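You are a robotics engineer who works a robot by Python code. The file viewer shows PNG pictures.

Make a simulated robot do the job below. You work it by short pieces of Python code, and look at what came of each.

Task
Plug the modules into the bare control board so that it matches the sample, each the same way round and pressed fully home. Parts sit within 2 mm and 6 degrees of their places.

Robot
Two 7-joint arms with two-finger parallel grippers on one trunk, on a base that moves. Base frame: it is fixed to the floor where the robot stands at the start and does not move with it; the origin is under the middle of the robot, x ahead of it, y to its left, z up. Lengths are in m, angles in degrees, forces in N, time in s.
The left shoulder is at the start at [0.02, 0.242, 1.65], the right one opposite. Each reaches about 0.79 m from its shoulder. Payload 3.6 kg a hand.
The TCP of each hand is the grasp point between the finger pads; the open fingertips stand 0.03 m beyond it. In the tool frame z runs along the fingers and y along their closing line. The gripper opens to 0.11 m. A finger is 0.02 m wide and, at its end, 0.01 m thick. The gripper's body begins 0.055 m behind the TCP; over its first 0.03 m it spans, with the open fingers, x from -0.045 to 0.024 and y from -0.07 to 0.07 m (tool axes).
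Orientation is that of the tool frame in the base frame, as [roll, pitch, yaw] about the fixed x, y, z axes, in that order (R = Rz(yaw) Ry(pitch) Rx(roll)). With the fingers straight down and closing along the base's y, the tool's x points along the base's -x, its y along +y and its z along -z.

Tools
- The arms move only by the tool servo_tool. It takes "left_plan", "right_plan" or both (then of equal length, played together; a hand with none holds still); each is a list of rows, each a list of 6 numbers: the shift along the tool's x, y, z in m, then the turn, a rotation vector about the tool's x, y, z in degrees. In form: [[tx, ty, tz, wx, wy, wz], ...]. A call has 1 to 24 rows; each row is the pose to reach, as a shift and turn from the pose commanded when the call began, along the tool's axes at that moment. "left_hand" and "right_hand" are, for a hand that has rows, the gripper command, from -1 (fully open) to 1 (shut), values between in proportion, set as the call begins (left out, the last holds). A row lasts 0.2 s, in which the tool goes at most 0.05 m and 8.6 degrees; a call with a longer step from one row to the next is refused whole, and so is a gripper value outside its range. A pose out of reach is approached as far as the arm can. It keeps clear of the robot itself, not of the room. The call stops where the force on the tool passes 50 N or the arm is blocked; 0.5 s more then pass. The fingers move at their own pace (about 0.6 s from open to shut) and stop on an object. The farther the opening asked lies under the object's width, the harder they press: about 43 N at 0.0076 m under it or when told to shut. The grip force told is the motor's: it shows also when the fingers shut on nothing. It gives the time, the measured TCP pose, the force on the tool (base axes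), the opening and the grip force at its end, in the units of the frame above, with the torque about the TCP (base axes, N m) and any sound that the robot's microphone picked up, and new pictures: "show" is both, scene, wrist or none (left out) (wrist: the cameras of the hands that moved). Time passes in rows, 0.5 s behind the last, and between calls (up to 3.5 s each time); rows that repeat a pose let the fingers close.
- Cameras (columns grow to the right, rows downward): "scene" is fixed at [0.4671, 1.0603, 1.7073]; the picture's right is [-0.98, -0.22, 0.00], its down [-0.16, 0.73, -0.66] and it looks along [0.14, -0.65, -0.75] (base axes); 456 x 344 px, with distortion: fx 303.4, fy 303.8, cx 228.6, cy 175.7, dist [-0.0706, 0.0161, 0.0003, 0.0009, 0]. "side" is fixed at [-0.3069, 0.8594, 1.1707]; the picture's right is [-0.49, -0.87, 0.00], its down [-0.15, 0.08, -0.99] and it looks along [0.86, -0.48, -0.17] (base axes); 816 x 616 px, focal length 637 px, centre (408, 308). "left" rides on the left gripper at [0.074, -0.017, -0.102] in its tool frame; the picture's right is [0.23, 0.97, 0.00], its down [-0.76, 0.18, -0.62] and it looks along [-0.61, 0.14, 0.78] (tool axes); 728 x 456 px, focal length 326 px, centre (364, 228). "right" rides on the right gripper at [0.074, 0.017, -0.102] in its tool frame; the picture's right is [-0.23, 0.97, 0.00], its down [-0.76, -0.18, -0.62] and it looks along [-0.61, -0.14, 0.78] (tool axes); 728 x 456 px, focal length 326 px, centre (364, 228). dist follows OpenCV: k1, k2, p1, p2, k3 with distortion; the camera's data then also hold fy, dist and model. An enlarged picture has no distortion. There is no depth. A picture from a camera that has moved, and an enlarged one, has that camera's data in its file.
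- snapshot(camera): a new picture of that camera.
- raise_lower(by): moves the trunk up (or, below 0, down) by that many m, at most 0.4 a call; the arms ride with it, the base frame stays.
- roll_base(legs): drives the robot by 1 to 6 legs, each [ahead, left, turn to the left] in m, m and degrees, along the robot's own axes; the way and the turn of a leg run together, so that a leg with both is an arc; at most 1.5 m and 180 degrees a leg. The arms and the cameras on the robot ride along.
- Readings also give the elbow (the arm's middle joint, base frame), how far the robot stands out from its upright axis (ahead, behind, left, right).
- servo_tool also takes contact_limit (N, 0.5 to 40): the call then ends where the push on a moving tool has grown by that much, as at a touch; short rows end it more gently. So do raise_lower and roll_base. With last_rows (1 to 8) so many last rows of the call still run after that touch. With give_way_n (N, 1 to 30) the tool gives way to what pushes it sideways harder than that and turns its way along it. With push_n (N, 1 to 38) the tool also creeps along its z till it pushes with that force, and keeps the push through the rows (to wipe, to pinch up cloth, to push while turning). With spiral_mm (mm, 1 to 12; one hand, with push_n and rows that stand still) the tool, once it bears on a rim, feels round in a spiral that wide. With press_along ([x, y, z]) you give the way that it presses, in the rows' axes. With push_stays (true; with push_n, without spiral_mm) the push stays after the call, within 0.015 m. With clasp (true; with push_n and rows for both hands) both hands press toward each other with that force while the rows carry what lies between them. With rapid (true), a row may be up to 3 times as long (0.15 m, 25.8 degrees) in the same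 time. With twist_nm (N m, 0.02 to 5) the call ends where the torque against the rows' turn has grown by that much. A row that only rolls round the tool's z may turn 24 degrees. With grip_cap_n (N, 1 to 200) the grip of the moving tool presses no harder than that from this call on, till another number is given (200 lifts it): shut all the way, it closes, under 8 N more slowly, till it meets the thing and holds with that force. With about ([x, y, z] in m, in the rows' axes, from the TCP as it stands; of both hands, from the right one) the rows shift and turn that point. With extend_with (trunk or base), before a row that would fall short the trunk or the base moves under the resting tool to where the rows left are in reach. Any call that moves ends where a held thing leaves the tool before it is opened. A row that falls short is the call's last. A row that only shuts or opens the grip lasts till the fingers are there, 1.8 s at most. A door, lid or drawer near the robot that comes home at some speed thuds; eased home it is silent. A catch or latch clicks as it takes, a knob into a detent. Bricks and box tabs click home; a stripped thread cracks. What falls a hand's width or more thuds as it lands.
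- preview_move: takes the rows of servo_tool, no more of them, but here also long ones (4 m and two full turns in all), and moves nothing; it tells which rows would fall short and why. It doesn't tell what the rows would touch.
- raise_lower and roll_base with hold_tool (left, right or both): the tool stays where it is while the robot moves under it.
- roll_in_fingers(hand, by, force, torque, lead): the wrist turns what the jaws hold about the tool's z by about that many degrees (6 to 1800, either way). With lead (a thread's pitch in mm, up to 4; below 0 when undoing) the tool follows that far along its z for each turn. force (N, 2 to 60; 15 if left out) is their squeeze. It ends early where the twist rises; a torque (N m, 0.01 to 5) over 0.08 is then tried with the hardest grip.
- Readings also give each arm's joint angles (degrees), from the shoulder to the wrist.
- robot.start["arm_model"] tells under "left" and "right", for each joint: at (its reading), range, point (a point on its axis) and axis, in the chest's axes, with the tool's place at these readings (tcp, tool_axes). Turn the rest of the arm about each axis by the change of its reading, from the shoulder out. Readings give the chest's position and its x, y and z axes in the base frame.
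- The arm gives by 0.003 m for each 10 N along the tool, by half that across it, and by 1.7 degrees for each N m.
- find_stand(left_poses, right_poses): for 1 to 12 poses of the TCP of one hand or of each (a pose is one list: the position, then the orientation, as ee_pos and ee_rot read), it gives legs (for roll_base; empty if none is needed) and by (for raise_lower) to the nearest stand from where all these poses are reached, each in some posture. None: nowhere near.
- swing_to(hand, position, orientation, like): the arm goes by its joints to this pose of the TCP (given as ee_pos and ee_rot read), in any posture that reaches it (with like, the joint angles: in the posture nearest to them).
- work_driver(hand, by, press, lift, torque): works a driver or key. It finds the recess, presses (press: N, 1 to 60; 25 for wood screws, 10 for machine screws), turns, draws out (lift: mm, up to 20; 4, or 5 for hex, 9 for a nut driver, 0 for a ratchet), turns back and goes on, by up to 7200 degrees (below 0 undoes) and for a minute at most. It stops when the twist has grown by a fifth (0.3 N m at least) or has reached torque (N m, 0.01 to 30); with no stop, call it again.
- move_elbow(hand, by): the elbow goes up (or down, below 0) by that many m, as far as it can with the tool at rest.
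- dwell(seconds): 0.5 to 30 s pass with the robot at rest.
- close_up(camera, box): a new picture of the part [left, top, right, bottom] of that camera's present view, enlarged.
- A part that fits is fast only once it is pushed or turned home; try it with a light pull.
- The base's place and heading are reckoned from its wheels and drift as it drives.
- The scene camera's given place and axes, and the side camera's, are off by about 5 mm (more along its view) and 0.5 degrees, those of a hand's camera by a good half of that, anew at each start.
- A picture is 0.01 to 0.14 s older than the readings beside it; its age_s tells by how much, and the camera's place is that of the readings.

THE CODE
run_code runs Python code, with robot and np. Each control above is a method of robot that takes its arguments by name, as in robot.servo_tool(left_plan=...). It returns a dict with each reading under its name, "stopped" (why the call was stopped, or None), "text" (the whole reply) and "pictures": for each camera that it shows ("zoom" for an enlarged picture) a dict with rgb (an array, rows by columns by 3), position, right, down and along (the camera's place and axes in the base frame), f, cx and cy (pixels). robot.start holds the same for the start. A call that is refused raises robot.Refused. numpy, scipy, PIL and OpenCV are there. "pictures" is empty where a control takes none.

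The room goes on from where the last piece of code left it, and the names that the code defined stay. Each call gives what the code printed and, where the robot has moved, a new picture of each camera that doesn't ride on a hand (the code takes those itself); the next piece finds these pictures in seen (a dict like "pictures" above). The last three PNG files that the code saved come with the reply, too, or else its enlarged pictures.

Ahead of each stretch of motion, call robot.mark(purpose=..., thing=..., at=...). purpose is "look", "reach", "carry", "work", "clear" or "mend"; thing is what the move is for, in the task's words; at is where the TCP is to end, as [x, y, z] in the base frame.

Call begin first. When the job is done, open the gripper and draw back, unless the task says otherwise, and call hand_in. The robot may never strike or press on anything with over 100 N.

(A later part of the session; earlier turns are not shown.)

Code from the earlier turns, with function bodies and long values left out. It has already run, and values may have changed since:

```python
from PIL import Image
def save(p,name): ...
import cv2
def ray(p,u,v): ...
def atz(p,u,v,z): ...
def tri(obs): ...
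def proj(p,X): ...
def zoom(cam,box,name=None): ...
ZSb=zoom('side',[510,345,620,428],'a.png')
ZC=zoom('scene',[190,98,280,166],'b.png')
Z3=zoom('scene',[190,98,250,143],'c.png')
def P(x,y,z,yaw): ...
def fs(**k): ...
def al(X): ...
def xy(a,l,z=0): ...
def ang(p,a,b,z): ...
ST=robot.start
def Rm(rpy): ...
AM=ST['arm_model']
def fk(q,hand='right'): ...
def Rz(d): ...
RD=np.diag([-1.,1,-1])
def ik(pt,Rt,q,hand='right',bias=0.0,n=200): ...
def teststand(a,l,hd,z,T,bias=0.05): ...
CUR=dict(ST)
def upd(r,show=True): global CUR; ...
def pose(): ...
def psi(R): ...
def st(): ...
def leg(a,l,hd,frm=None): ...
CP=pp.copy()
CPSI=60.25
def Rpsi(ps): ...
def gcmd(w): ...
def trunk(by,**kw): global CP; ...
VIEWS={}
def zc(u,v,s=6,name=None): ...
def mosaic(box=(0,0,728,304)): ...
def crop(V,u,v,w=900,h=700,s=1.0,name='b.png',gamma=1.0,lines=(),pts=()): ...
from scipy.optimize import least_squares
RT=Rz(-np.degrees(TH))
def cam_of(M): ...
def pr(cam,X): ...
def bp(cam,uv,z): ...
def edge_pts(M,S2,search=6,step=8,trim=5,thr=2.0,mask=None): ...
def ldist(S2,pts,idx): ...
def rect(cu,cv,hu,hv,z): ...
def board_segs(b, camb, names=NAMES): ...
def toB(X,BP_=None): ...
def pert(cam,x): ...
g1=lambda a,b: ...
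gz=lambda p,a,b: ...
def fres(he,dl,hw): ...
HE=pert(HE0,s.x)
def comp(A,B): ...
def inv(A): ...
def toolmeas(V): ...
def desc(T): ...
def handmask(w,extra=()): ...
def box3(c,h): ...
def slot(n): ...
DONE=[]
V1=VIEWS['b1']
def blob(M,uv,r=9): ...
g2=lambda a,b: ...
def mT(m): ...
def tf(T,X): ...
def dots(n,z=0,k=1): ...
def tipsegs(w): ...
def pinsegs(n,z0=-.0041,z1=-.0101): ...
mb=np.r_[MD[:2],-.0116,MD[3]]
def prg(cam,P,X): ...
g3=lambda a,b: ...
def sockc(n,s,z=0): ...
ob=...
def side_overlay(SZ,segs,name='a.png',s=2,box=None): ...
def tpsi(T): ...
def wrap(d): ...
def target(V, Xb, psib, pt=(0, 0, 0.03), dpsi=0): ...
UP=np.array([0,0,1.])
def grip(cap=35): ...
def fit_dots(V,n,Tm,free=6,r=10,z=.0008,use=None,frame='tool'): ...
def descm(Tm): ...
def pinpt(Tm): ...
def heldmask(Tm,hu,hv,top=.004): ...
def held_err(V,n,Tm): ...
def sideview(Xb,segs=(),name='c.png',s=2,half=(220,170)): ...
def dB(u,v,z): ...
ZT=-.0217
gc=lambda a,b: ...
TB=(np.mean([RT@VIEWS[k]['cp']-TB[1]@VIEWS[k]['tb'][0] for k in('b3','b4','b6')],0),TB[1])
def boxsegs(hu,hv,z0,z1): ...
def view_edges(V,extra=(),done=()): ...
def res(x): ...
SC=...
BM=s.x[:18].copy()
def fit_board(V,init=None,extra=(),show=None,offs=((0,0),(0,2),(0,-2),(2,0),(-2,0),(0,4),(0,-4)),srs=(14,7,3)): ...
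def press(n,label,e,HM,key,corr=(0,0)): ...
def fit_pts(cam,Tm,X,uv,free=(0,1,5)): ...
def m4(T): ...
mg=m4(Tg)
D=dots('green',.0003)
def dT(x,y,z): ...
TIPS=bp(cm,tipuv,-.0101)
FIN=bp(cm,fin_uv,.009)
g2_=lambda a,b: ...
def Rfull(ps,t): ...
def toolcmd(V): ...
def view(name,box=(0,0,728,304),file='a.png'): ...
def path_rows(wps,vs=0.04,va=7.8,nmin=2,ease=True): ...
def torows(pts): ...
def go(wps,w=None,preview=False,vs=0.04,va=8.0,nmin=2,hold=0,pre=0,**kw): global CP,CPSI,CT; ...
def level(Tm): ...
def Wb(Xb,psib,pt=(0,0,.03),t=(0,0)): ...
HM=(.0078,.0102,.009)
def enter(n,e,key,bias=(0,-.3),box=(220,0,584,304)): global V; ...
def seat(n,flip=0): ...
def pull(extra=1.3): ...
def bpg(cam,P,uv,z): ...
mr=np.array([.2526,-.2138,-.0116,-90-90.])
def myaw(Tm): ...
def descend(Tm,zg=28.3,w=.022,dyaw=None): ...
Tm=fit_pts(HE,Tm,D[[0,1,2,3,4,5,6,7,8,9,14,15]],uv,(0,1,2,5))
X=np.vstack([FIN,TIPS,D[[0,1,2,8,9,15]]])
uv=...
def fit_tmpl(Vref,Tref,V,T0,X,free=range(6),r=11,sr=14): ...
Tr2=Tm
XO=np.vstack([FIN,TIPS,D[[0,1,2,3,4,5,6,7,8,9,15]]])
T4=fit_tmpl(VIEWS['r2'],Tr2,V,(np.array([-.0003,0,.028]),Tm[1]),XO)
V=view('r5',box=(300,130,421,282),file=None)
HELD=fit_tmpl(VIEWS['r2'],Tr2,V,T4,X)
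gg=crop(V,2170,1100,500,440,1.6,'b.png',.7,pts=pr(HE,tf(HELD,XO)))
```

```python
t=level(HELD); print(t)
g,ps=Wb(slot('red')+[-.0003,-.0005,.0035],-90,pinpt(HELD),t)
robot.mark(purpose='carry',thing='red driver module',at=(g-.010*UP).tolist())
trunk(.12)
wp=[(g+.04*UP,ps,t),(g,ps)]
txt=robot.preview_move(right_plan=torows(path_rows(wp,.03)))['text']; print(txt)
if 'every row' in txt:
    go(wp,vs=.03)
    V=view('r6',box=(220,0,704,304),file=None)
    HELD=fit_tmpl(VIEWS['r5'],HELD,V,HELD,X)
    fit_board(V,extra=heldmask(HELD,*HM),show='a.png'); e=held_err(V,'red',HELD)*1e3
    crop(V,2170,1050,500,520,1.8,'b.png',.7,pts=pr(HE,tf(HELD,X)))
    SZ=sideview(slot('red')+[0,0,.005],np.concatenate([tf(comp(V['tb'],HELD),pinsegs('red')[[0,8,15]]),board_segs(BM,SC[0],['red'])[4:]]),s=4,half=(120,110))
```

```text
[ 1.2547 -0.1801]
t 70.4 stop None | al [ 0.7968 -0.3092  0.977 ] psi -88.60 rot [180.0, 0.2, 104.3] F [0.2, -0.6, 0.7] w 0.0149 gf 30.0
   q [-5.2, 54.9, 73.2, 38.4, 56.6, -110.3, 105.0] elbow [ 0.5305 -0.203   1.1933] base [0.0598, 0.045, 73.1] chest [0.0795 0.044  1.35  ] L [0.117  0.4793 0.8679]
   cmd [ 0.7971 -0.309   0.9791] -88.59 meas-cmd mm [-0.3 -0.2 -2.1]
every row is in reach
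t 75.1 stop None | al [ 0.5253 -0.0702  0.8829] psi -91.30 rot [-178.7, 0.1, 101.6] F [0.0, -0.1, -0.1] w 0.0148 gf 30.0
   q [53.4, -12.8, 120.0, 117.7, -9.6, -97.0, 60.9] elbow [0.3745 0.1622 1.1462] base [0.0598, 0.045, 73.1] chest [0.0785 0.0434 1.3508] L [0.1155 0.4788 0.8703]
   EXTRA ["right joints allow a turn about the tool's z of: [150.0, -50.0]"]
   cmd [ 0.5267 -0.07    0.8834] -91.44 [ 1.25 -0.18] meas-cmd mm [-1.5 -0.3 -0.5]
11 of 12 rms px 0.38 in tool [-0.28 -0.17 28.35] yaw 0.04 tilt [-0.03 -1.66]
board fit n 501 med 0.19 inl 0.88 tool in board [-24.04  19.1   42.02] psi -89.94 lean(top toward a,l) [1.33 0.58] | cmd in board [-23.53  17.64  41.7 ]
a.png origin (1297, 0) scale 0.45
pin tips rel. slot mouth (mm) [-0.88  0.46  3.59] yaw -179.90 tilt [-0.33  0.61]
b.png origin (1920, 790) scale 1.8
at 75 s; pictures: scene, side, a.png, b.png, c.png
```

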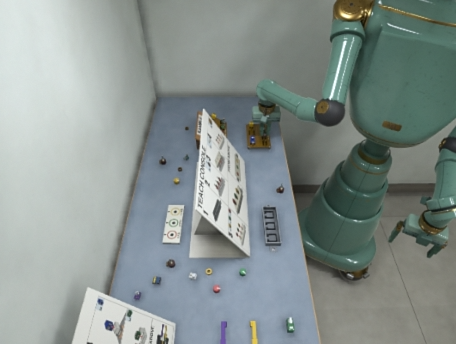

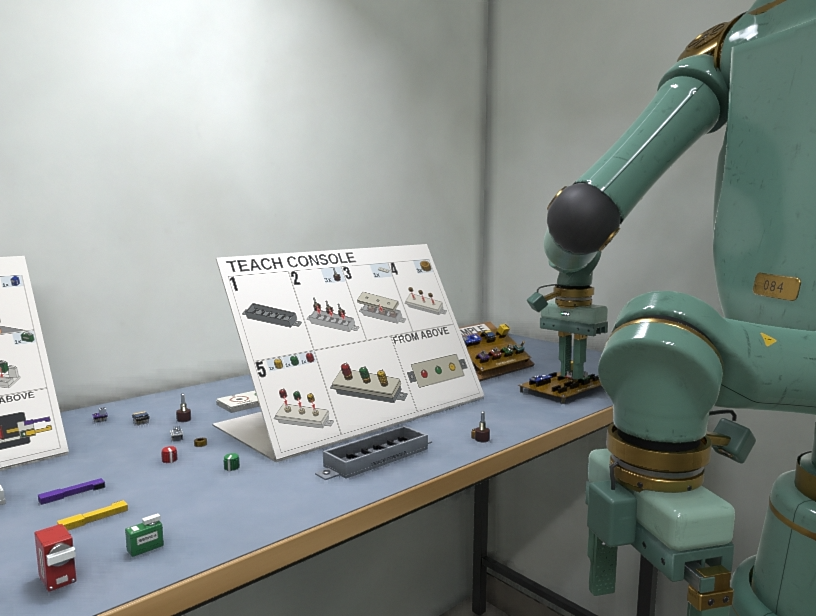

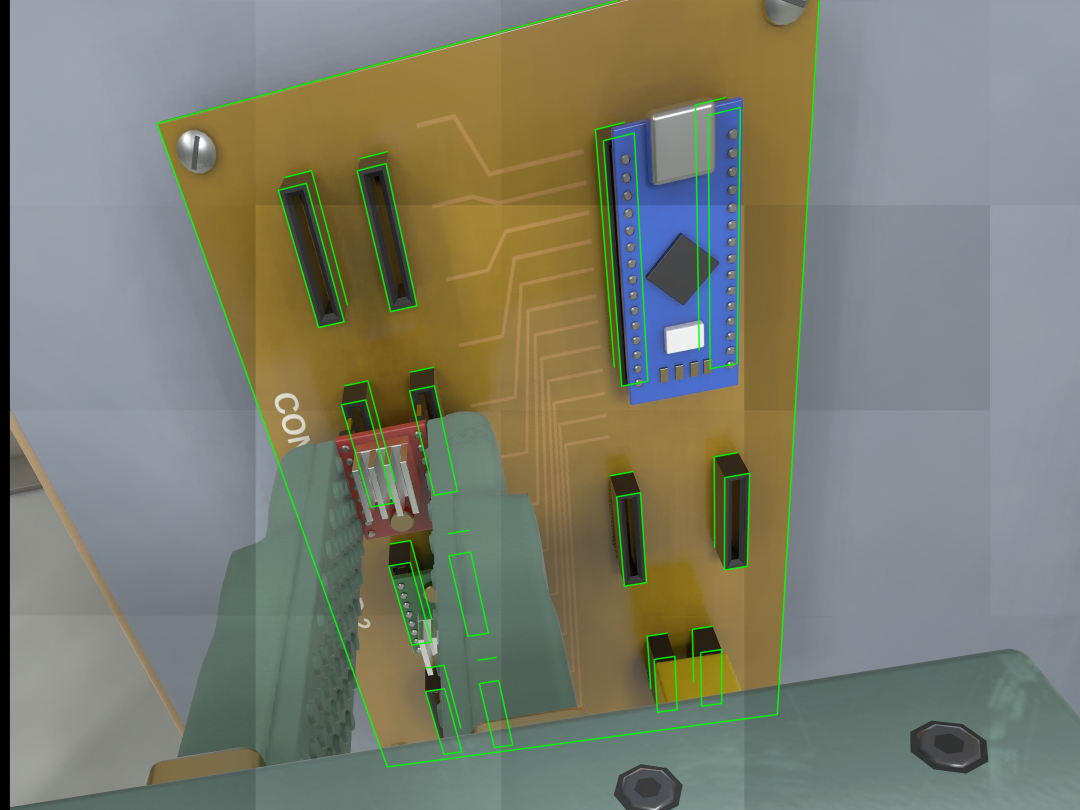

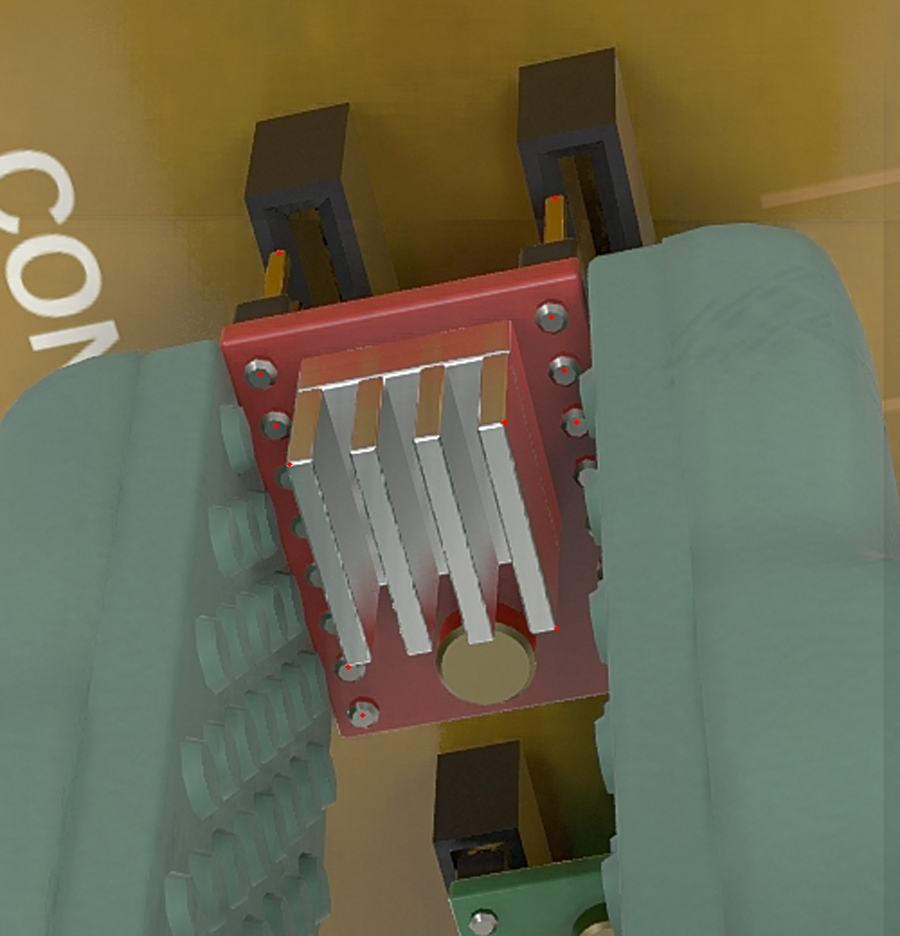

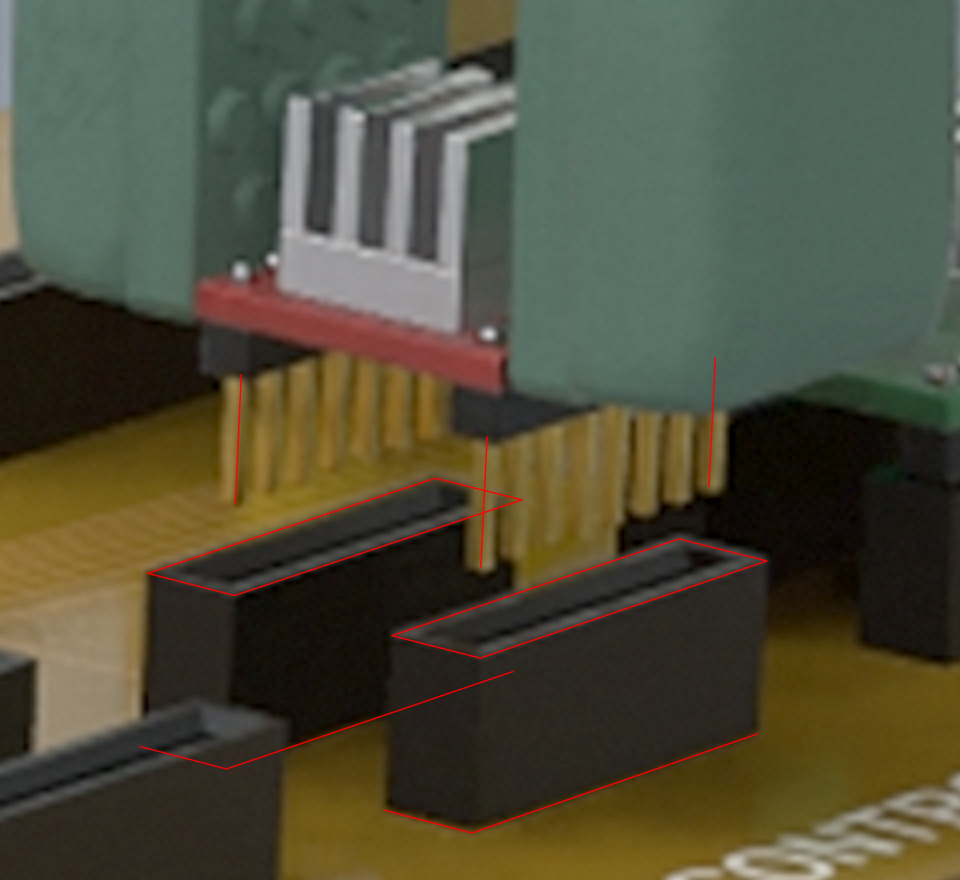

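```python
e=enter('red',e+[0,.1,0],'r7',bias=(0,0),box=(220,0,704,304))
SZ=sideview(slot('red')+[0,0,.005],tf(comp(V['tb'],HELD),pinsegs('red')[[0,8,15]]),s=3,half=(120,110))
```

```text
t 76.2 stop None | al [ 0.5257 -0.0712  0.8776] psi -91.40 rot [-178.7, 0.2, 101.5] F [-1.4, 0.9, 5.1] w 0.0148 gf 29.6
   q [52.9, -12.6, 120.1, 116.5, -9.6, -96.3, 61.0] elbow [0.3726 0.1648 1.1414] base [0.0598, 0.045, 73.1] chest [0.0782 0.0441 1.3499] L [0.1151 0.4789 0.8702]
   EXTRA ["right joints allow a turn about the tool's z of: [150.0, -50.0]"]
   cmd [ 0.5276 -0.0706  0.8758] -91.44 [ 1.25 -0.18] meas-cmd mm [-1.9 -0.6  1.8]
board fit n 461 med 0.14 inl 0.92 tool in board [-23.25  18.32  36.59] psi -89.93 lean(top toward a,l) [1.31 0.62] | cmd in board [-22.65  17.08  34.11]
[-0.02, 0.06, 0.02]
pin tips rel. slot mouth (mm) [-0.08 -0.35 -1.84] yaw -179.89 tilt [-0.36  0.64]
at 76 s; pictures: scene, side, c.png
```

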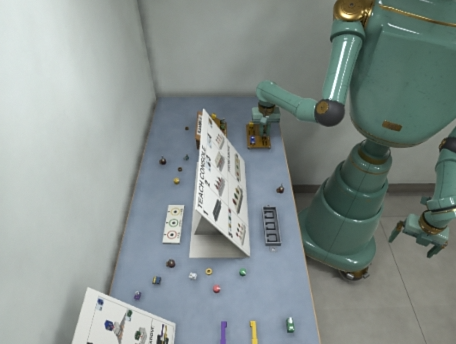

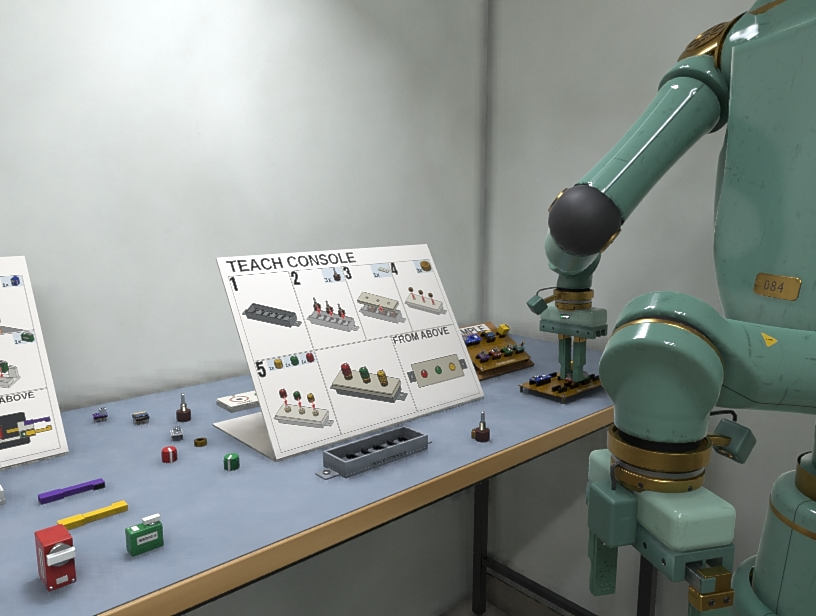

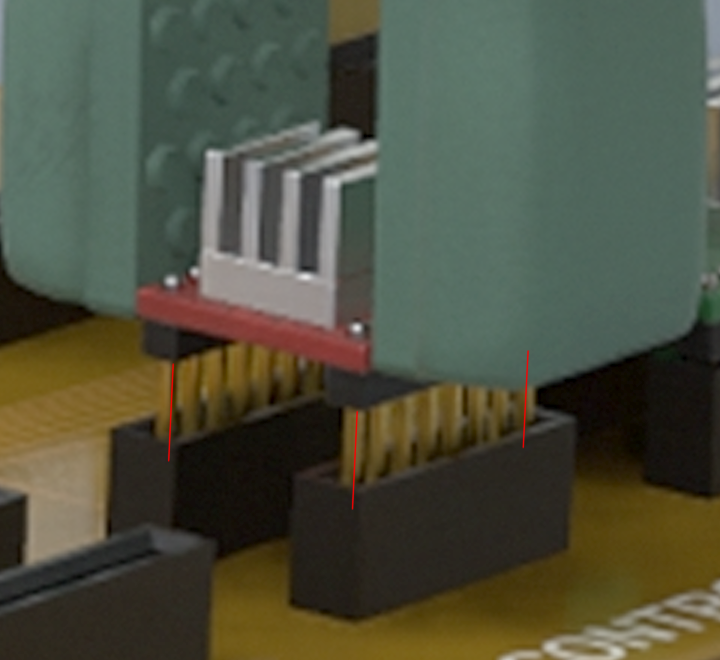

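```python
def press_and_pull(n,label,e,key,box=(220,0,704,304),rc=(.0077,.0102),corr=(0,0)):
    global V
    r=press(n,label,e,HM,key,corr)
    c0=(V['cb'][0]+[0,0,-(6+e[2])*1e-3],V['cb'][1])
    V=view(key+'p',box=box,file=None); fit_board(V,init=c0,extra=heldmask(HELD,*HM)); e2=held_err(V,n,HELD)
    sideview(slot(n)+[0,0,.005],tf(seat(n),rect(0,0,*rc,0)),s=3,half=(130,110),name='b.png')
    if 'snap' in r['text'] and e2[2]<-.0058:
        pull(1.6)
        V=view(key+'q',box=box,file=None); fit_board(V,init=VIEWS[key+'p']['cb'],extra=heldmask(HELD,*HM)); held_err(V,n,HELD)
        sideview(slot(n)+[0,0,.005],tf(seat(n),rect(0,0,*rc,0)),s=3,half=(130,110))
press_and_pull('red','red driver module',e,'r8')
```

```text
t 77.8 stop None | al [ 0.5259 -0.0716  0.8719] psi -91.30 rot [-178.5, 0.2, 101.6] F [-2.3, 1.1, 18.4] w 0.0148 gf 29.7
   q [52.3, -12.3, 120.3, 115.2, -9.6, -95.7, 61.1] elbow [0.3766 0.1593 1.139 ] base [0.0598, 0.0451, 73.1] chest [0.0766 0.0454 1.3511] L [0.1144 0.4802 0.87  ]
   EXTRA ["right joints allow a turn about the tool's z of: [150.0, -50.0]", 'heard: snap']
   cmd [ 0.5276 -0.0706  0.8652] -91.44 [ 1.25 -0.18] meas-cmd mm [-1.7 -1.   6.7]
[0.09, 0.09, 0.01]
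board fit n 477 med 0.19 inl 0.89 tool in board [-23.09  18.43  31.64] psi -89.97 lean(top toward a,l) [1.43 0.51] | cmd in board [-22.65  17.08  23.51]
pin tips rel. slot mouth (mm) [ 0.01 -0.17 -6.79] yaw -179.93 tilt [-0.23  0.53]
t 78.6 stop None | al [ 0.5258 -0.0716  0.8721] psi -91.20 rot [-178.5, 0.1, 101.7] F [-1.6, 0.5, -4.7] w 0.0149 gf 30.4
   q [52.5, -12.5, 120.5, 115.7, -9.4, -95.8, 60.8] elbow [0.3758 0.1565 1.1422] base [0.0598, 0.045, 73.1] chest [0.0792 0.0441 1.3511] L [0.117  0.4786 0.8709]
   EXTRA ["right joints allow a turn about the tool's z of: [150.0, -50.0]"]
   cmd [ 0.5276 -0.0706  0.8749] -91.44 [ 1.25 -0.18] meas-cmd mm [-1.8 -1.  -2.8]
board fit n 482 med 0.18 inl 0.87 tool in board [-23.14  18.4   31.75] psi -89.93 lean(top toward a,l) [1.39 0.44] | cmd in board [-22.65  17.08  33.24]
pin tips rel. slot mouth (mm) [-0.03 -0.16 -6.68] yaw -179.89 tilt [-0.27  0.47]
at 79 s; pictures: scene, side, b.png, c.png
```

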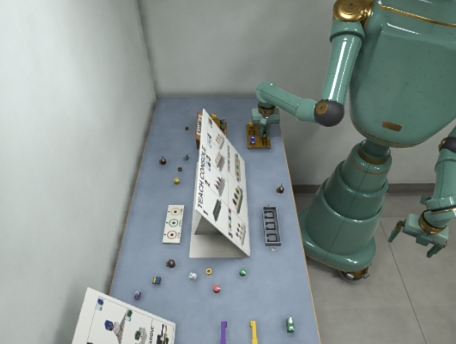

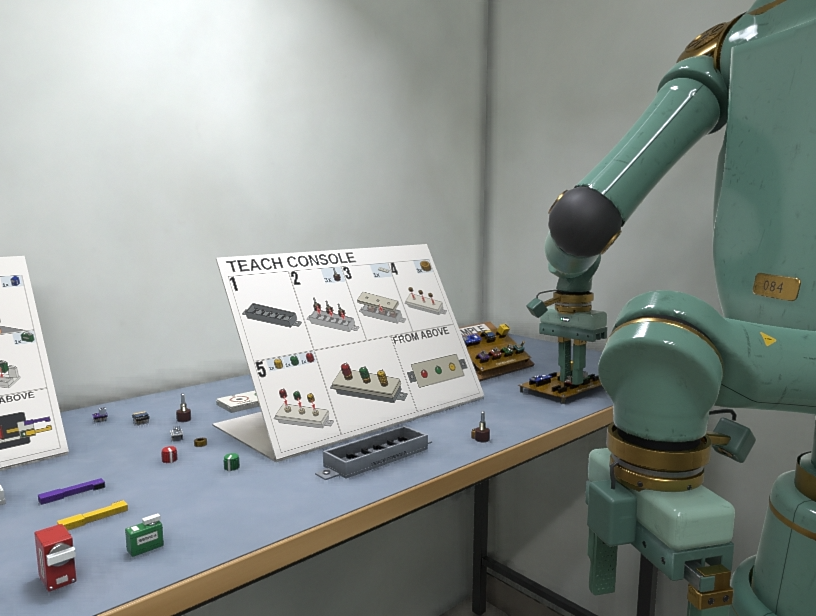

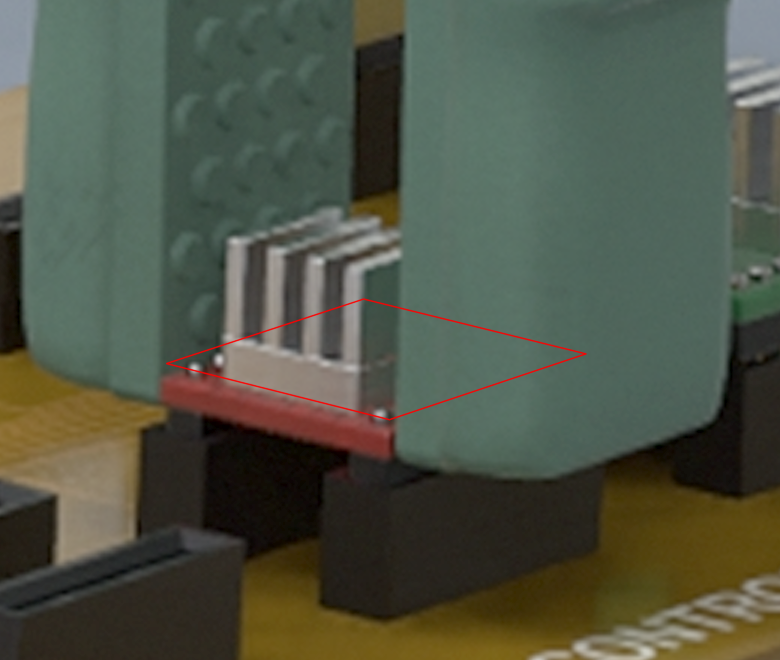

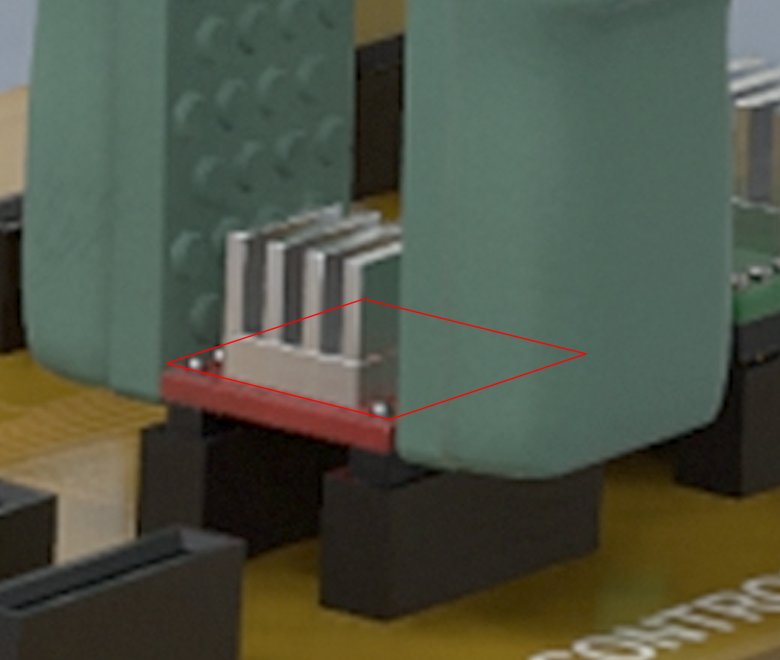

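```python
DONE.append('red')
CZ={}
def grid(items,name):
    ims=[]
    for k,cam_,(u,v),w in items:
        h=w*.755; p=zoom(cam_,[max(0,u-w/2),v-h/2,max(0,u-w/2)+w,v+h/2]); 
        if cam_=='side':
            sc=456/816; p={**p,'rgb':cv2.resize(p['rgb'],(456,344),interpolation=cv2.INTER_AREA),'f':p['f']*sc,'cx':p['cx']*sc,'cy':p['cy']*sc}
        CZ[k]=p; ims.append(p['rgb'][:344,:456])
    while len(ims)%3: ims.append(np.zeros_like(ims[0]))
    Image.fromarray(np.vstack([np.hstack(ims[i:i+3]) for i in range(0,len(ims),3)])).save(name)
grid([('s1','scene',(203,112),60),('s2','scene',(194,207),60),('s3','scene',(90,290),60),('d1','side',(428,250),80),('d2','side',(217,262),80),('d3','side',(30,262),80)],'a.png')
grid([('s4','scene',(220,245),90),('s5','scene',(165,315),60),('s6','scene',(190,165),60),('d4','side',(240,435),100),('d5','side',(95,430),110),('d6','side',(470,395),80)],'b.png')
```

```text
at 79 s; pictures: a.png, b.png
```

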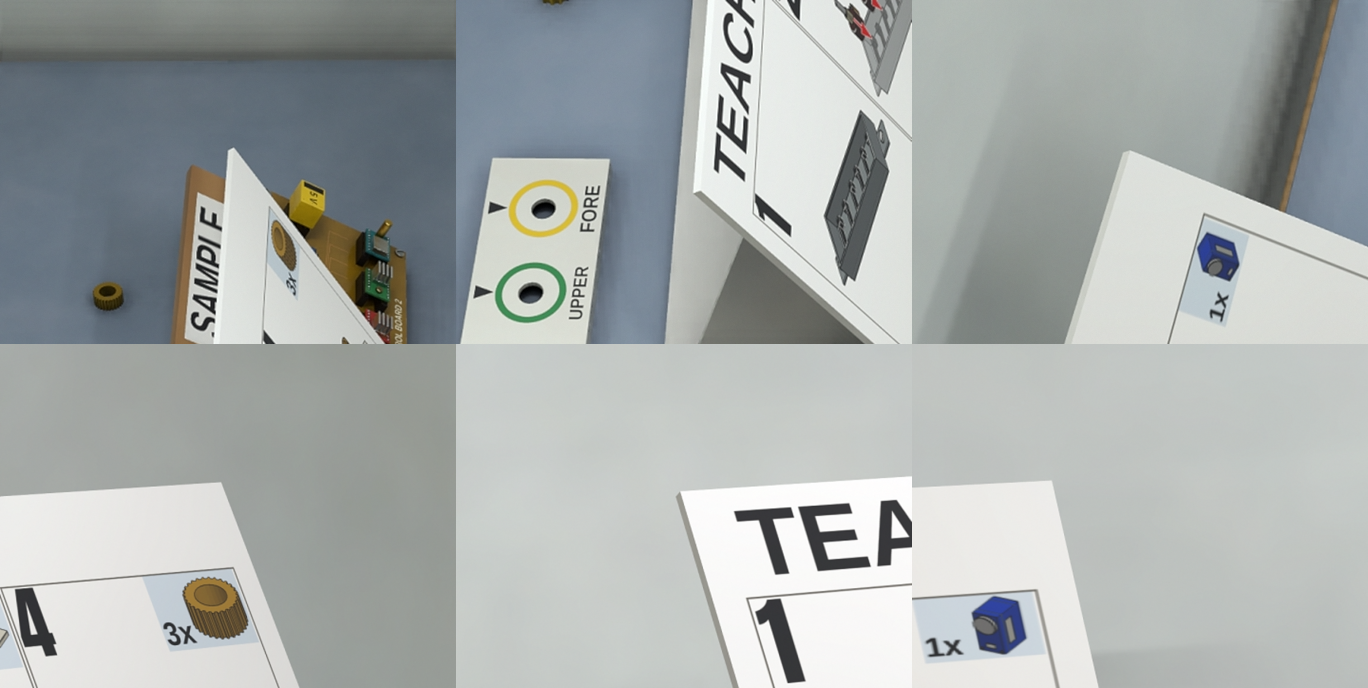

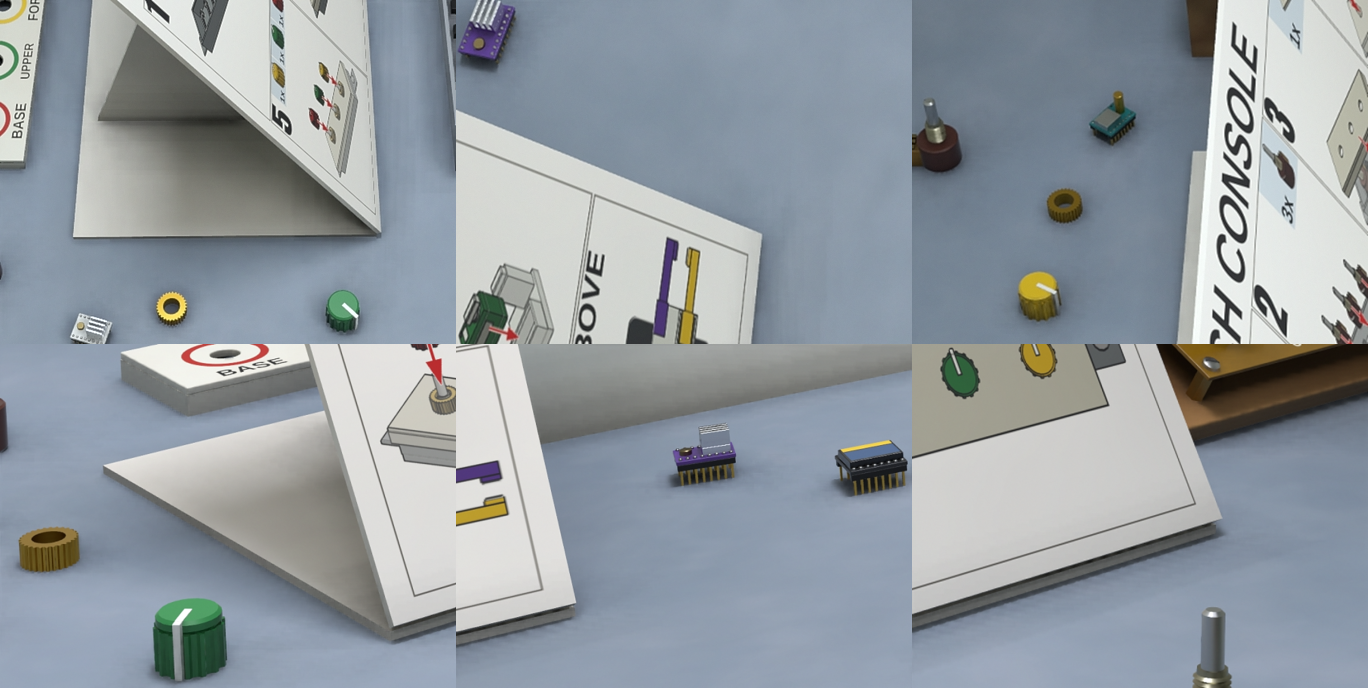

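```python
c_sc0=cam_of(ZC); c_sd0=cam_of(ZSb)
pl=rect(0,0,BM[0],BM[1],-BM[2])[:,0]
cardBR_hand=np.array([1630+521/1.3,750+598/1.3])
known_sc=[(ZC,pl[0],(393,132.5)),(ZC,pl[1],(411,252.5)),(ZC,pl[2],(290.5,253)),(ZC,pl[3],(282,133.5)),(Z3,mg[:3],(271,94.5)),(Z3,np.r_[.0903,-.1217,.0024],(354,141)),(ZC,mb[:3],(421.5,327.5))]
known_sd=ob[:15]+[(ZSb,pl[0],np.array([759,263]))]
free=dict(c1TR=[('s1',233.5,148),('d1',221,482-344)],c1TL=[('s2',701-456,191),('d2',681-456,491-344)],c2TR=[('s3',1130-912,151),('d3',1052-912,480-344)],c1BL=[('s4',380.5,231),('d4',392,627-344)],c1KL=[('s4',73.5,236),('d4',103,467-344)],c2BR=[('s5',762-456,234),('d5',576-456,603-344)],
 ppot=[('s5',479-456,43.5),('d5',685.5-456,449.5-344)],nut=[('s4',172,305),('d4',49,536-344)])
keys=list(free); TB0=np.array([.552,-.08,.8405,0.])
X0=[al(tri([(CZ[k],u,v) for k,u,v in free[n]])[0])-TB0[:3] for n in keys]+[np.array([.066,.143,-.016])]
def unpack(x): B=inv(mT(x[12:16])); return comp(B,pert(c_sc0,x[:6])),comp(B,pert(c_sd0,x[6:12])),x[16:].reshape(-1,3)
def res(x):
    a,b,Xs=unpack(x); r=[prg(a,P_,X_)-uv for P_,X_,uv in known_sc]+[(prg(b,P_,X_)-uv)/2 for P_,X_,uv in known_sd]
    for n,X_ in zip(keys,Xs): r+=[prg(a if k[0]=='s' else b,CZ[k],X_)-[u,v] for k,u,v in free[n]]
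    r+=[prg(b,CZ['d6'],Xs[-1])-[1221-912,519-344],(pr(V1['cb'],Xs[-1])-cardBR_hand)/3]
    r+=[np.array([Xs[6,2]-(-.0116+.002),Xs[0,2]-Xs[1,2],Xs[3,2]-Xs[-1,2],Xs[5,2]-Xs[-1,2],Xs[2,2]-Xs[1,2],(x[14]-.8412)/2])/.0005]
    return np.concatenate(r+[x[:3]/.006,x[3:6]/.008,x[6:9]/.006,x[9:12]/.008])
s=least_squares(res,np.r_[np.zeros(12),TB0,np.ravel(X0)],x_scale=1e-3,loss='soft_l1')
print(np.round(s.fun,1)); print('board in start frame',s.x[12:16])
CSC,CSD,Xs=unpack(s.x); PTS=dict(zip(keys+['c1BR'],Xs))
for k,v in PTS.items(): print(k,v,'reading',tf(TB,v))
def quad(P_,uvs,z):
    c=bpg(CSC,P_,np.array(uvs),z); d=c[1]-c[0]+c[2]-c[3]; e_=c[3]-c[0]+c[2]-c[1]
    print(c.mean(0),'reading',tf(TB,c.mean(0)),'dir %.1f (%.1f) cross %.1f (%.1f)'%(np.degrees(np.arctan2(d[1],d[0])),np.linalg.norm(d)*500,np.degrees(np.arctan2(e_[1],e_[0])),np.linalg.norm(e_)*500)); return c.mean(0)
Zt=zoom('scene',[176,150,196,165]);Zp=zoom('scene',[128,288,148,303]);Zd=zoom('scene',[147,272,167,287])
Image.fromarray(np.hstack([Zt['rgb'],Zp['rgb'],Zd['rgb']])).save('a.png')
print('sample back left foot',tf(TB,bpg(CSC,CZ['s6'],(1192-912,56),ZT)),'card foot',tf(TB,bpg(CSC,CZ['s6'],(1193-912,152),ZT+.003)))
print('table back edge',tf(TB,bpg(CSC,CZ['s3'],(1326-912,10),ZT)),'table right edge',tf(TB,bpg(CSC,CZ['s1'],(200,60),ZT)))
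```

```text
[-0.9  0.6 -0.5 -0.7  0.6 -0.4 -0.3  0.2  0.2 -1.8  0.1  1.1  0.8 -0.8 -0.6 -0.6 -0.3 -0.6  0.7  0.2 -0.   0.1 -0.1 -0.1  0.2  0.5 -0.5  0.1  0.  -0.2  0.1
  1.1  0.2 -0.2  0.2 -0.2  0.1 -0.1 -0.4 -0.  -0.3  0.5 -0.   0.3  0.2 -0.6 -0.1  0.2  0.1 -0.1  0.1 -0.3 -0.2 -0.  -0.  -0.1 -0.   0.2 -0.1  1.7  0.3 -0.4
 -0.2  1.1  0.4 -0.2  0.1 -0.2 -0.2  0.   0.  -0.2 -0.2  0.  -0.1  0.3  0.1 -0.1  0.1  0.4 -0.   0.4 -0.  -0.  -0.3 -0.1  0.3  0.  -0.5  0.5  0.3  0.1  0.4
 -0.5  0.5 -0.5 -0.3  0.1  0.2 -0. ]
board in start frame [ 0.5449 -0.0786  0.8412  0.044 ]
c1TR [0.2174 0.1498 0.2438] reading [0.7709 0.0561 1.0855]
c1TL [0.2182 0.57   0.2438] reading [0.7822 0.4761 1.0855]
c2TR [0.4357 0.7688 0.244 ] reading [1.0047 0.6694 1.0857]
c1BL [ 0.0679  0.571  -0.0165] reading [0.632  0.4809 0.8252]
c1KL [ 0.2606  0.5703 -0.0194] reading [0.8246 0.4754 0.8223]
c2BR [ 0.2849  0.7693 -0.0164] reading [0.8539 0.6737 0.8253]
ppot [ 0.4045  0.6989 -0.0096] reading [0.9717 0.6004 0.8321]
nut [ 0.197   0.6184 -0.0134] reading [0.7622 0.525  0.8283]
c1BR [ 0.0664  0.1516 -0.0164] reading [0.62   0.0617 0.8253]
sample back left foot [ 0.8162 -0.0223  0.82  ] card foot [0.813  0.0561 0.823 ]
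table back edge [1.0575 0.504  0.82  ] table right edge [ 0.8171 -0.4123  0.82  ]
at 79 s; pictures: a.png
```

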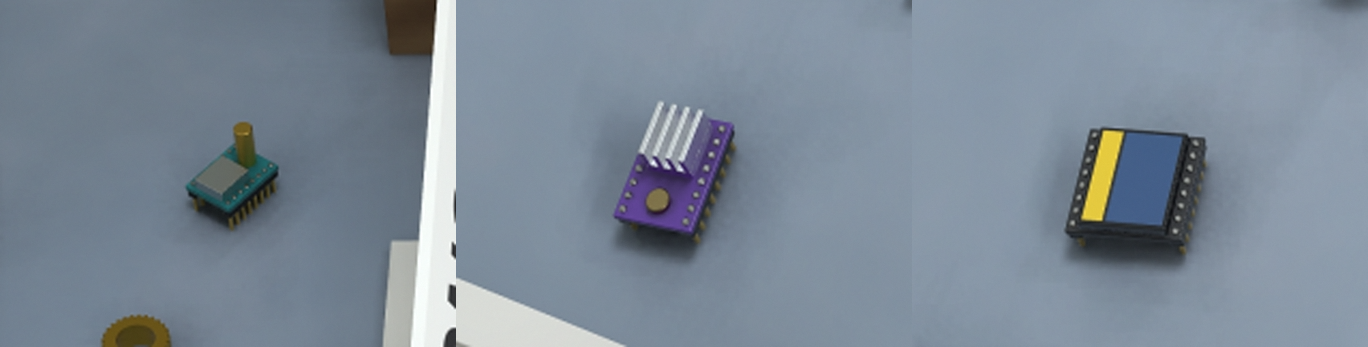

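```python
print('teal'); ct=quad(Zt,[(279,166),(229,208),(185,187),(236,145)],-.0116)
print('purple'); cpu=quad(Zp,[(735-456,121),(693-456,230),(613-456,214),(657-456,107)],-.0116)
print('disp'); cd=quad(Zd,[(1207-912,139),(1185-912,239),(1064-912,230),(1089-912,129)],-.0116)
cam0=comp((RT@np.array([0.2522,0.3391,1.171]),RT@Rm([179.9,0,-106.8])),HE)
for n,uv in dict(bin=(692,272),frame=(680,315),leg=(452,194),leg2=(428,237)).items(): print(n,bp(cam0,np.array(uv)*6.,0))
def seg_d(P_,a,b):
    t=np.clip(((P_-a)@(b-a))/((b-a)@(b-a)),0,1); return np.linalg.norm(P_-(a+t[:,None]*(b-a)),axis=1),t
def plate(a,b,dv): return np.array([a+(b-a)*s+[0,dv*t,0] for s in np.linspace(0,1,40) for t in np.linspace(0,1,30)])
CARDS=np.vstack([plate(PTS['c1BR'],PTS['c1TR'],.42),plate(PTS['c2BR'],PTS['c2TR'],.42)])+[.002,0,0]
def clear(sh,el,wr,tcp,R):
    d,t=seg_d(CARDS,wr,el); fa=(d-np.interp(t*.29,[0,.03,.06,.11,.15,.29],[.046,.044,.034,.036,.048,.06])).min()
    ua=(seg_d(CARDS,el,sh)[0]-.06).min(); L=(CARDS-tcp)@R
    bx=lambda lo,hi:np.linalg.norm(np.maximum(np.maximum(np.array(lo)-L,L-np.array(hi)),0),axis=1).min()
    return dict(fore=round(fa,3),upper=round(ua,3),body=round(bx([-.045,-.07,-.14],[.035,.07,-.055]),3),cam=round(bx([.03,-.02,-.15],[.115,.05,-.085]),3),fing=round(bx([-.01,-.04,-.06],[.01,.04,.03]),3),wall=round(el[1]-.06+.325,3))
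def chest_off(z): return np.interp(z,[1.23,1.35,1.45,1.65],[.042,.017,.008,.002])
def teststandB(u,v,hd,z,T,q=None,bias=.05):
    Rb=Rz(hd);b=np.array([u,v,z-TB[0][2]])+Rb@[chest_off(z),0,0];q=AM['right']['at'] if q is None else q
    print('shoulder',Rb@np.array([.02,-.242,0])+b,'left hand',np.array([u,v,0])+Rb@[.413,.184,0])
    for n,(ta,tl,tz,ps) in T:
        q,e=ik(Rb.T@(np.array([ta,tl,tz])-b),Rb.T@Rz(ps)@RD,q,bias=bias); pts=fk(q)[2]@Rb.T+b
        print(' ',n,np.round(q),round(e,4),'elbow',pts[3],clear(pts[1],pts[3],pts[5],np.array([ta,tl,tz]),Rz(ps)@RD))
    return q
def now_clear():
    I=inv(TB); p,R=pose(); p=tf(I,RT@p); R=I[1]@RT@R; el=tf(I,al(CUR['right_elbow'])); ch=np.array(CUR['chest position']); A=np.array(CUR['chest axes'])
    sh=tf(I,al(ch+.02*A[0]-.242*A[1])); x,y,h=CUR['robot x, y, heading']
    print('board frame: base',tf(I,al([x,y,0]))[:2],round(h-12.9-m4(TB)[3],1),'shoulder',sh,'elbow',el,'tcp',p,clear(sh,el,p-.19*R[:,2],p,R))
now_clear()
T=[('pre',(.26,.0,.11,55)),('over',(.32,.10,.10,55)),('hover',(ct[0],ct[1],.045,55)),('teal',(ct[0],ct[1],.017,55))]
teststandB(-.345,.02,50,1.35,T); teststandB(-.32,.02,50,1.35,T); teststandB(-.31,.03,48,1.35,T)
T=[('disp',(cd[0],cd[1],.017,86)),('purple',(cpu[0],cpu[1],.017,78))]
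teststandB(-.305,.79,62,1.35,T)
```

```text
teal
[ 0.3036  0.1319 -0.0116] reading [0.8566 0.0361 0.8301] dir 52.1 (20.4) cross -33.3 (15.0)
purple
[ 0.4031  0.6922 -0.0116] reading [0.9701 0.5937 0.8301] dir 77.9 (20.8) cross -10.9 (15.9)
disp
[ 0.3523  0.647  -0.0116] reading [0.9182 0.5497 0.8301] dir 85.3 (20.4) cross -5.3 (24.1)
bin [-0.1795  2.443   0.    ]
frame [-0.0385  2.8458  0.    ]
leg [0.5241 1.093  0.    ]
leg2 [0.7589 1.2307 0.    ]
board frame: base [-0.4843  0.1066] 61.6 shoulder [-0.2514  0.0232  0.5085] elbow [-0.1801  0.2403  0.3005] tcp [-0.0244  0.016   0.0304] {'fore': np.float64(0.191), 'upper': np.float64(0.314), 'body': np.float64(0.121), 'cam': np.float64(0.103), 'fing': np.float64(0.137), 'wall': np.float64(0.505)}
shoulder [-0.1358 -0.1072  0.5083] left hand [-0.2205  0.4546  0.    ]
  pre [   7.   31.   13.   92.   78. -132.   33.] 0.0 elbow [ 0.031  -0.1702  0.2511] {'fore': np.float64(0.119), 'upper': np.float64(0.301), 'body': np.float64(0.073), 'cam': np.float64(0.146), 'fing': np.float64(0.129), 'wall': np.float64(0.095)}
  over [  32.   29.   -4.   61.   66. -116.   23.] 0.0 elbow [ 0.0889 -0.0743  0.2932] {'fore': np.float64(0.073), 'upper': np.float64(0.203), 'body': np.float64(0.041), 'cam': np.float64(0.062), 'fing': np.float64(0.102), 'wall': np.float64(0.191)}
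  hover [  35.   25.  -10.   49.   57. -101.   17.] 0.0 elbow [ 0.081  -0.0441  0.2918] {'fore': np.float64(0.031), 'upper': np.float64(0.182), 'body': np.float64(0.036), 'cam': np.float64(0.047), 'fing': np.float64(0.109), 'wall': np.float64(0.221)}
  teal [ 38.  23. -12.  39.  54. -92.  11.] 0.0 elbow [ 0.0823 -0.0314  0.2973] {'fore': np.float64(0.032), 'upper': np.float64(0.172), 'body': np.float64(0.05), 'cam': np.float64(0.06), 'fing': np.float64(0.123), 'wall': np.float64(0.234)}
shoulder [-0.1108 -0.1072  0.5083] left hand [-0.1955  0.4546  0.    ]
  pre [   3.   29.   15.   98.   79. -136.   37.] 0.0 elbow [ 0.0362 -0.1736  0.2401] {'fore': np.float64(0.119), 'upper': np.float64(0.3), 'body': np.float64(0.073), 'cam': np.float64(0.146), 'fing': np.float64(0.129), 'wall': np.float64(0.091)}
  over [  27.   28.   -2.   70.   68. -121.   29.] 0.0 elbow [ 0.0983 -0.0857  0.2767] {'fore': np.float64(0.074), 'upper': np.float64(0.205), 'body': np.float64(0.041), 'cam': np.float64(0.062), 'fing': np.float64(0.102), 'wall': np.float64(0.179)}
  hover [  29.   24.   -8.   59.   59. -106.   23.] 0.0 elbow [ 0.0896 -0.0592  0.2729] {'fore': np.float64(0.033), 'upper': np.float64(0.185), 'body': np.float64(0.036), 'cam': np.float64(0.047), 'fing': np.float64(0.109), 'wall': np.float64(0.206)}
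  teal [ 31.  23. -10.  51.  55. -98.  18.] 0.0 elbow [ 0.0898 -0.051   0.275 ] {'fore': np.float64(0.038), 'upper': np.float64(0.178), 'body': np.float64(0.05), 'cam': np.float64(0.06), 'fing': np.float64(0.123), 'wall': np.float64(0.214)}
shoulder [-0.1054 -0.1044  0.5083] left hand [-0.1704  0.46    0.    ]
  pre [   3.   27.   14.   99.   79. -138.   37.] 0.0 elbow [ 0.0352 -0.171   0.2367] {'fore': np.float64(0.119), 'upper': np.float64(0.297), 'body': np.float64(0.073), 'cam': np.float64(0.146), 'fing': np.float64(0.129), 'wall': np.float64(0.094)}
  over [  27.   27.   -3.   72.   68. -123.   30.] 0.0 elbow [ 0.098  -0.0849  0.2714] {'fore': np.float64(0.073), 'upper': np.float64(0.203), 'body': np.float64(0.041), 'cam': np.float64(0.062), 'fing': np.float64(0.102), 'wall': np.float64(0.18)}
  hover [  28.   22.   -8.   61.   58. -108.   24.] 0.0 elbow [ 0.0892 -0.0599  0.2675] {'fore': np.float64(0.033), 'upper': np.float64(0.184), 'body': np.float64(0.036), 'cam': np.float64(0.047), 'fing': np.float64(0.109), 'wall': np.float64(0.205)}
  teal [  30.   22.  -10.   54.   55. -100.   19.] 0.0 elbow [ 0.0896 -0.0528  0.2692] {'fore': np.float64(0.038), 'upper': np.float64(0.178), 'body': np.float64(0.05), 'cam': np.float64(0.06), 'fing': np.float64(0.123), 'wall': np.float64(0.212)}
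shoulder [-0.074   0.7091  0.5083] left hand [-0.2736  1.241   0.    ]
  disp [-22.  43.  31.  70.  76. -91. -34.] 0.0 elbow [0.0937 0.5518 0.2957] {'fore': np.float64(-0.02), 'upper': np.float64(0.075), 'body': np.float64(0.076), 'cam': np.float64(0.104), 'fing': np.float64(0.109), 'wall': np.float64(0.817)}
  purple [ -5.  54.   6.  52.  84. -81. -29.] 0.0 elbow [0.1563 0.5997 0.3266] {'fore': np.float64(0.021), 'upper': np.float64(0.048), 'body': np.float64(0.018), 'cam': np.float64(0.096), 'fing': np.float64(0.063), 'wall': np.float64(0.865)}
at 79 s; pictures: none, as the robot has not moved
```

```python
def legB(u,v,hd):
    p=tf(TB,[u,v,0]); return leg(p[0],p[1],hd+m4(TB)[3])
g=CP+dB(15,30,90)
wp=[(CP+.05*UP,CPSI+5,(0,0)),(g,CPSI+25)]
go(wp,preview=True)
robot.mark(purpose='clear',thing='red driver module',at=g.tolist())
go(wp,w=.034,pre=1,vs=.03)
gt,pst=Wb([ct[0],ct[1],-.0116-.0017],54)
robot.mark(purpose='reach',thing='teal radio module',at=gt.tolist())
def roll(legs,**kw):
    global CP,CPSI
    x0,y0,h0=CUR['robot x, y, heading']
    r=upd(robot.roll_base(legs=legs,**kw)); x1,y1,h1=CUR['robot x, y, heading']
    if 'hold_tool' not in kw:
        CP=Rz(h1-h0)@(CP-[x0,y0,0])+[x1,y1,0]; CPSI=CPSI+wrap(h1-h0)
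    ex=[l for l in r['text'].split('\n') if l.split(':')[0] not in ST]
    print('   cmd',al(CP),round(CPSI,2),'meas-cmd mm',np.round(1000*(al(pose()[0])-al(CP)),1),ex); now_clear()
    return r
now_clear()
lg=legB(-.325,.025,50); print(lg)
roll([lg])
save(robot.snapshot(camera='right')['pictures']['right'],'a.png')
g1,ps1=Wb([.29,.04,.085],54)
go([(g1,ps1)],preview=True);
```

```text
5 every row is in reach
t 80.9 stop None | al [ 0.5419 -0.0408  0.9646] psi -66.40 rot [-180.0, 0.1, 126.5] F [0.3, 0.1, -0.9] w 0.034 gf 0.0
   q [58.8, -16.9, 108.7, 128.9, -12.2, -109.7, 44.5] elbow [0.3668 0.1879 1.1705] base [0.0598, 0.045, 73.1] chest [0.0788 0.044  1.3512] L [0.1168 0.4785 0.8708]
   EXTRA ["right joints allow a turn about the tool's z of: [200.0, -70.0]"]
   cmd [ 0.5433 -0.041   0.9649] -66.44 [0. 0.] meas-cmd mm [-1.5  0.2 -0.3]
board frame: base [-0.4843  0.1066] 61.6 shoulder [-0.2517  0.023   0.5087] elbow [-0.1899  0.2714  0.3288] tcp [-0.0091  0.0472  0.1229] {'fore': np.float64(0.208), 'upper': np.float64(0.337), 'body': np.float64(0.129), 'cam': np.float64(0.161), 'fing': np.float64(0.122), 'wall': np.float64(0.536)}
[0.022010391275531234, -0.1779514919612534, -11.634999999999998]
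t 83.0 stop None | al [ 0.677  -0.2214  0.9629] psi -78.10 rot [180.0, 0.2, 114.8] F [0.6, -0.2, 0.3] w 0.034 gf 0.0
   q [58.8, -16.8, 108.7, 128.8, -12.2, -109.7, 44.6] elbow [0.5539 0.0392 1.1731] base [0.2404, -0.0046, 61.1] chest [ 0.2405 -0.0446  1.3514] L [0.3664 0.3731 0.8703]
   cmd [ 0.6831 -0.2268  0.9649] -78.44 meas-cmd mm [-6.1  5.4 -2. ] []
board frame: base [-0.3172  0.0221] 49.6 shoulder [-0.1121 -0.1045  0.5087] elbow [0.0009 0.1275 0.3314] tcp [ 0.1304 -0.13    0.1212] {'fore': np.float64(0.167), 'upper': np.float64(0.174), 'body': np.float64(0.23), 'cam': np.float64(0.161), 'fing': np.float64(0.261), 'wall': np.float64(0.392)}
18 every row is in reach
at 83 s; pictures: scene, side, a.png
```

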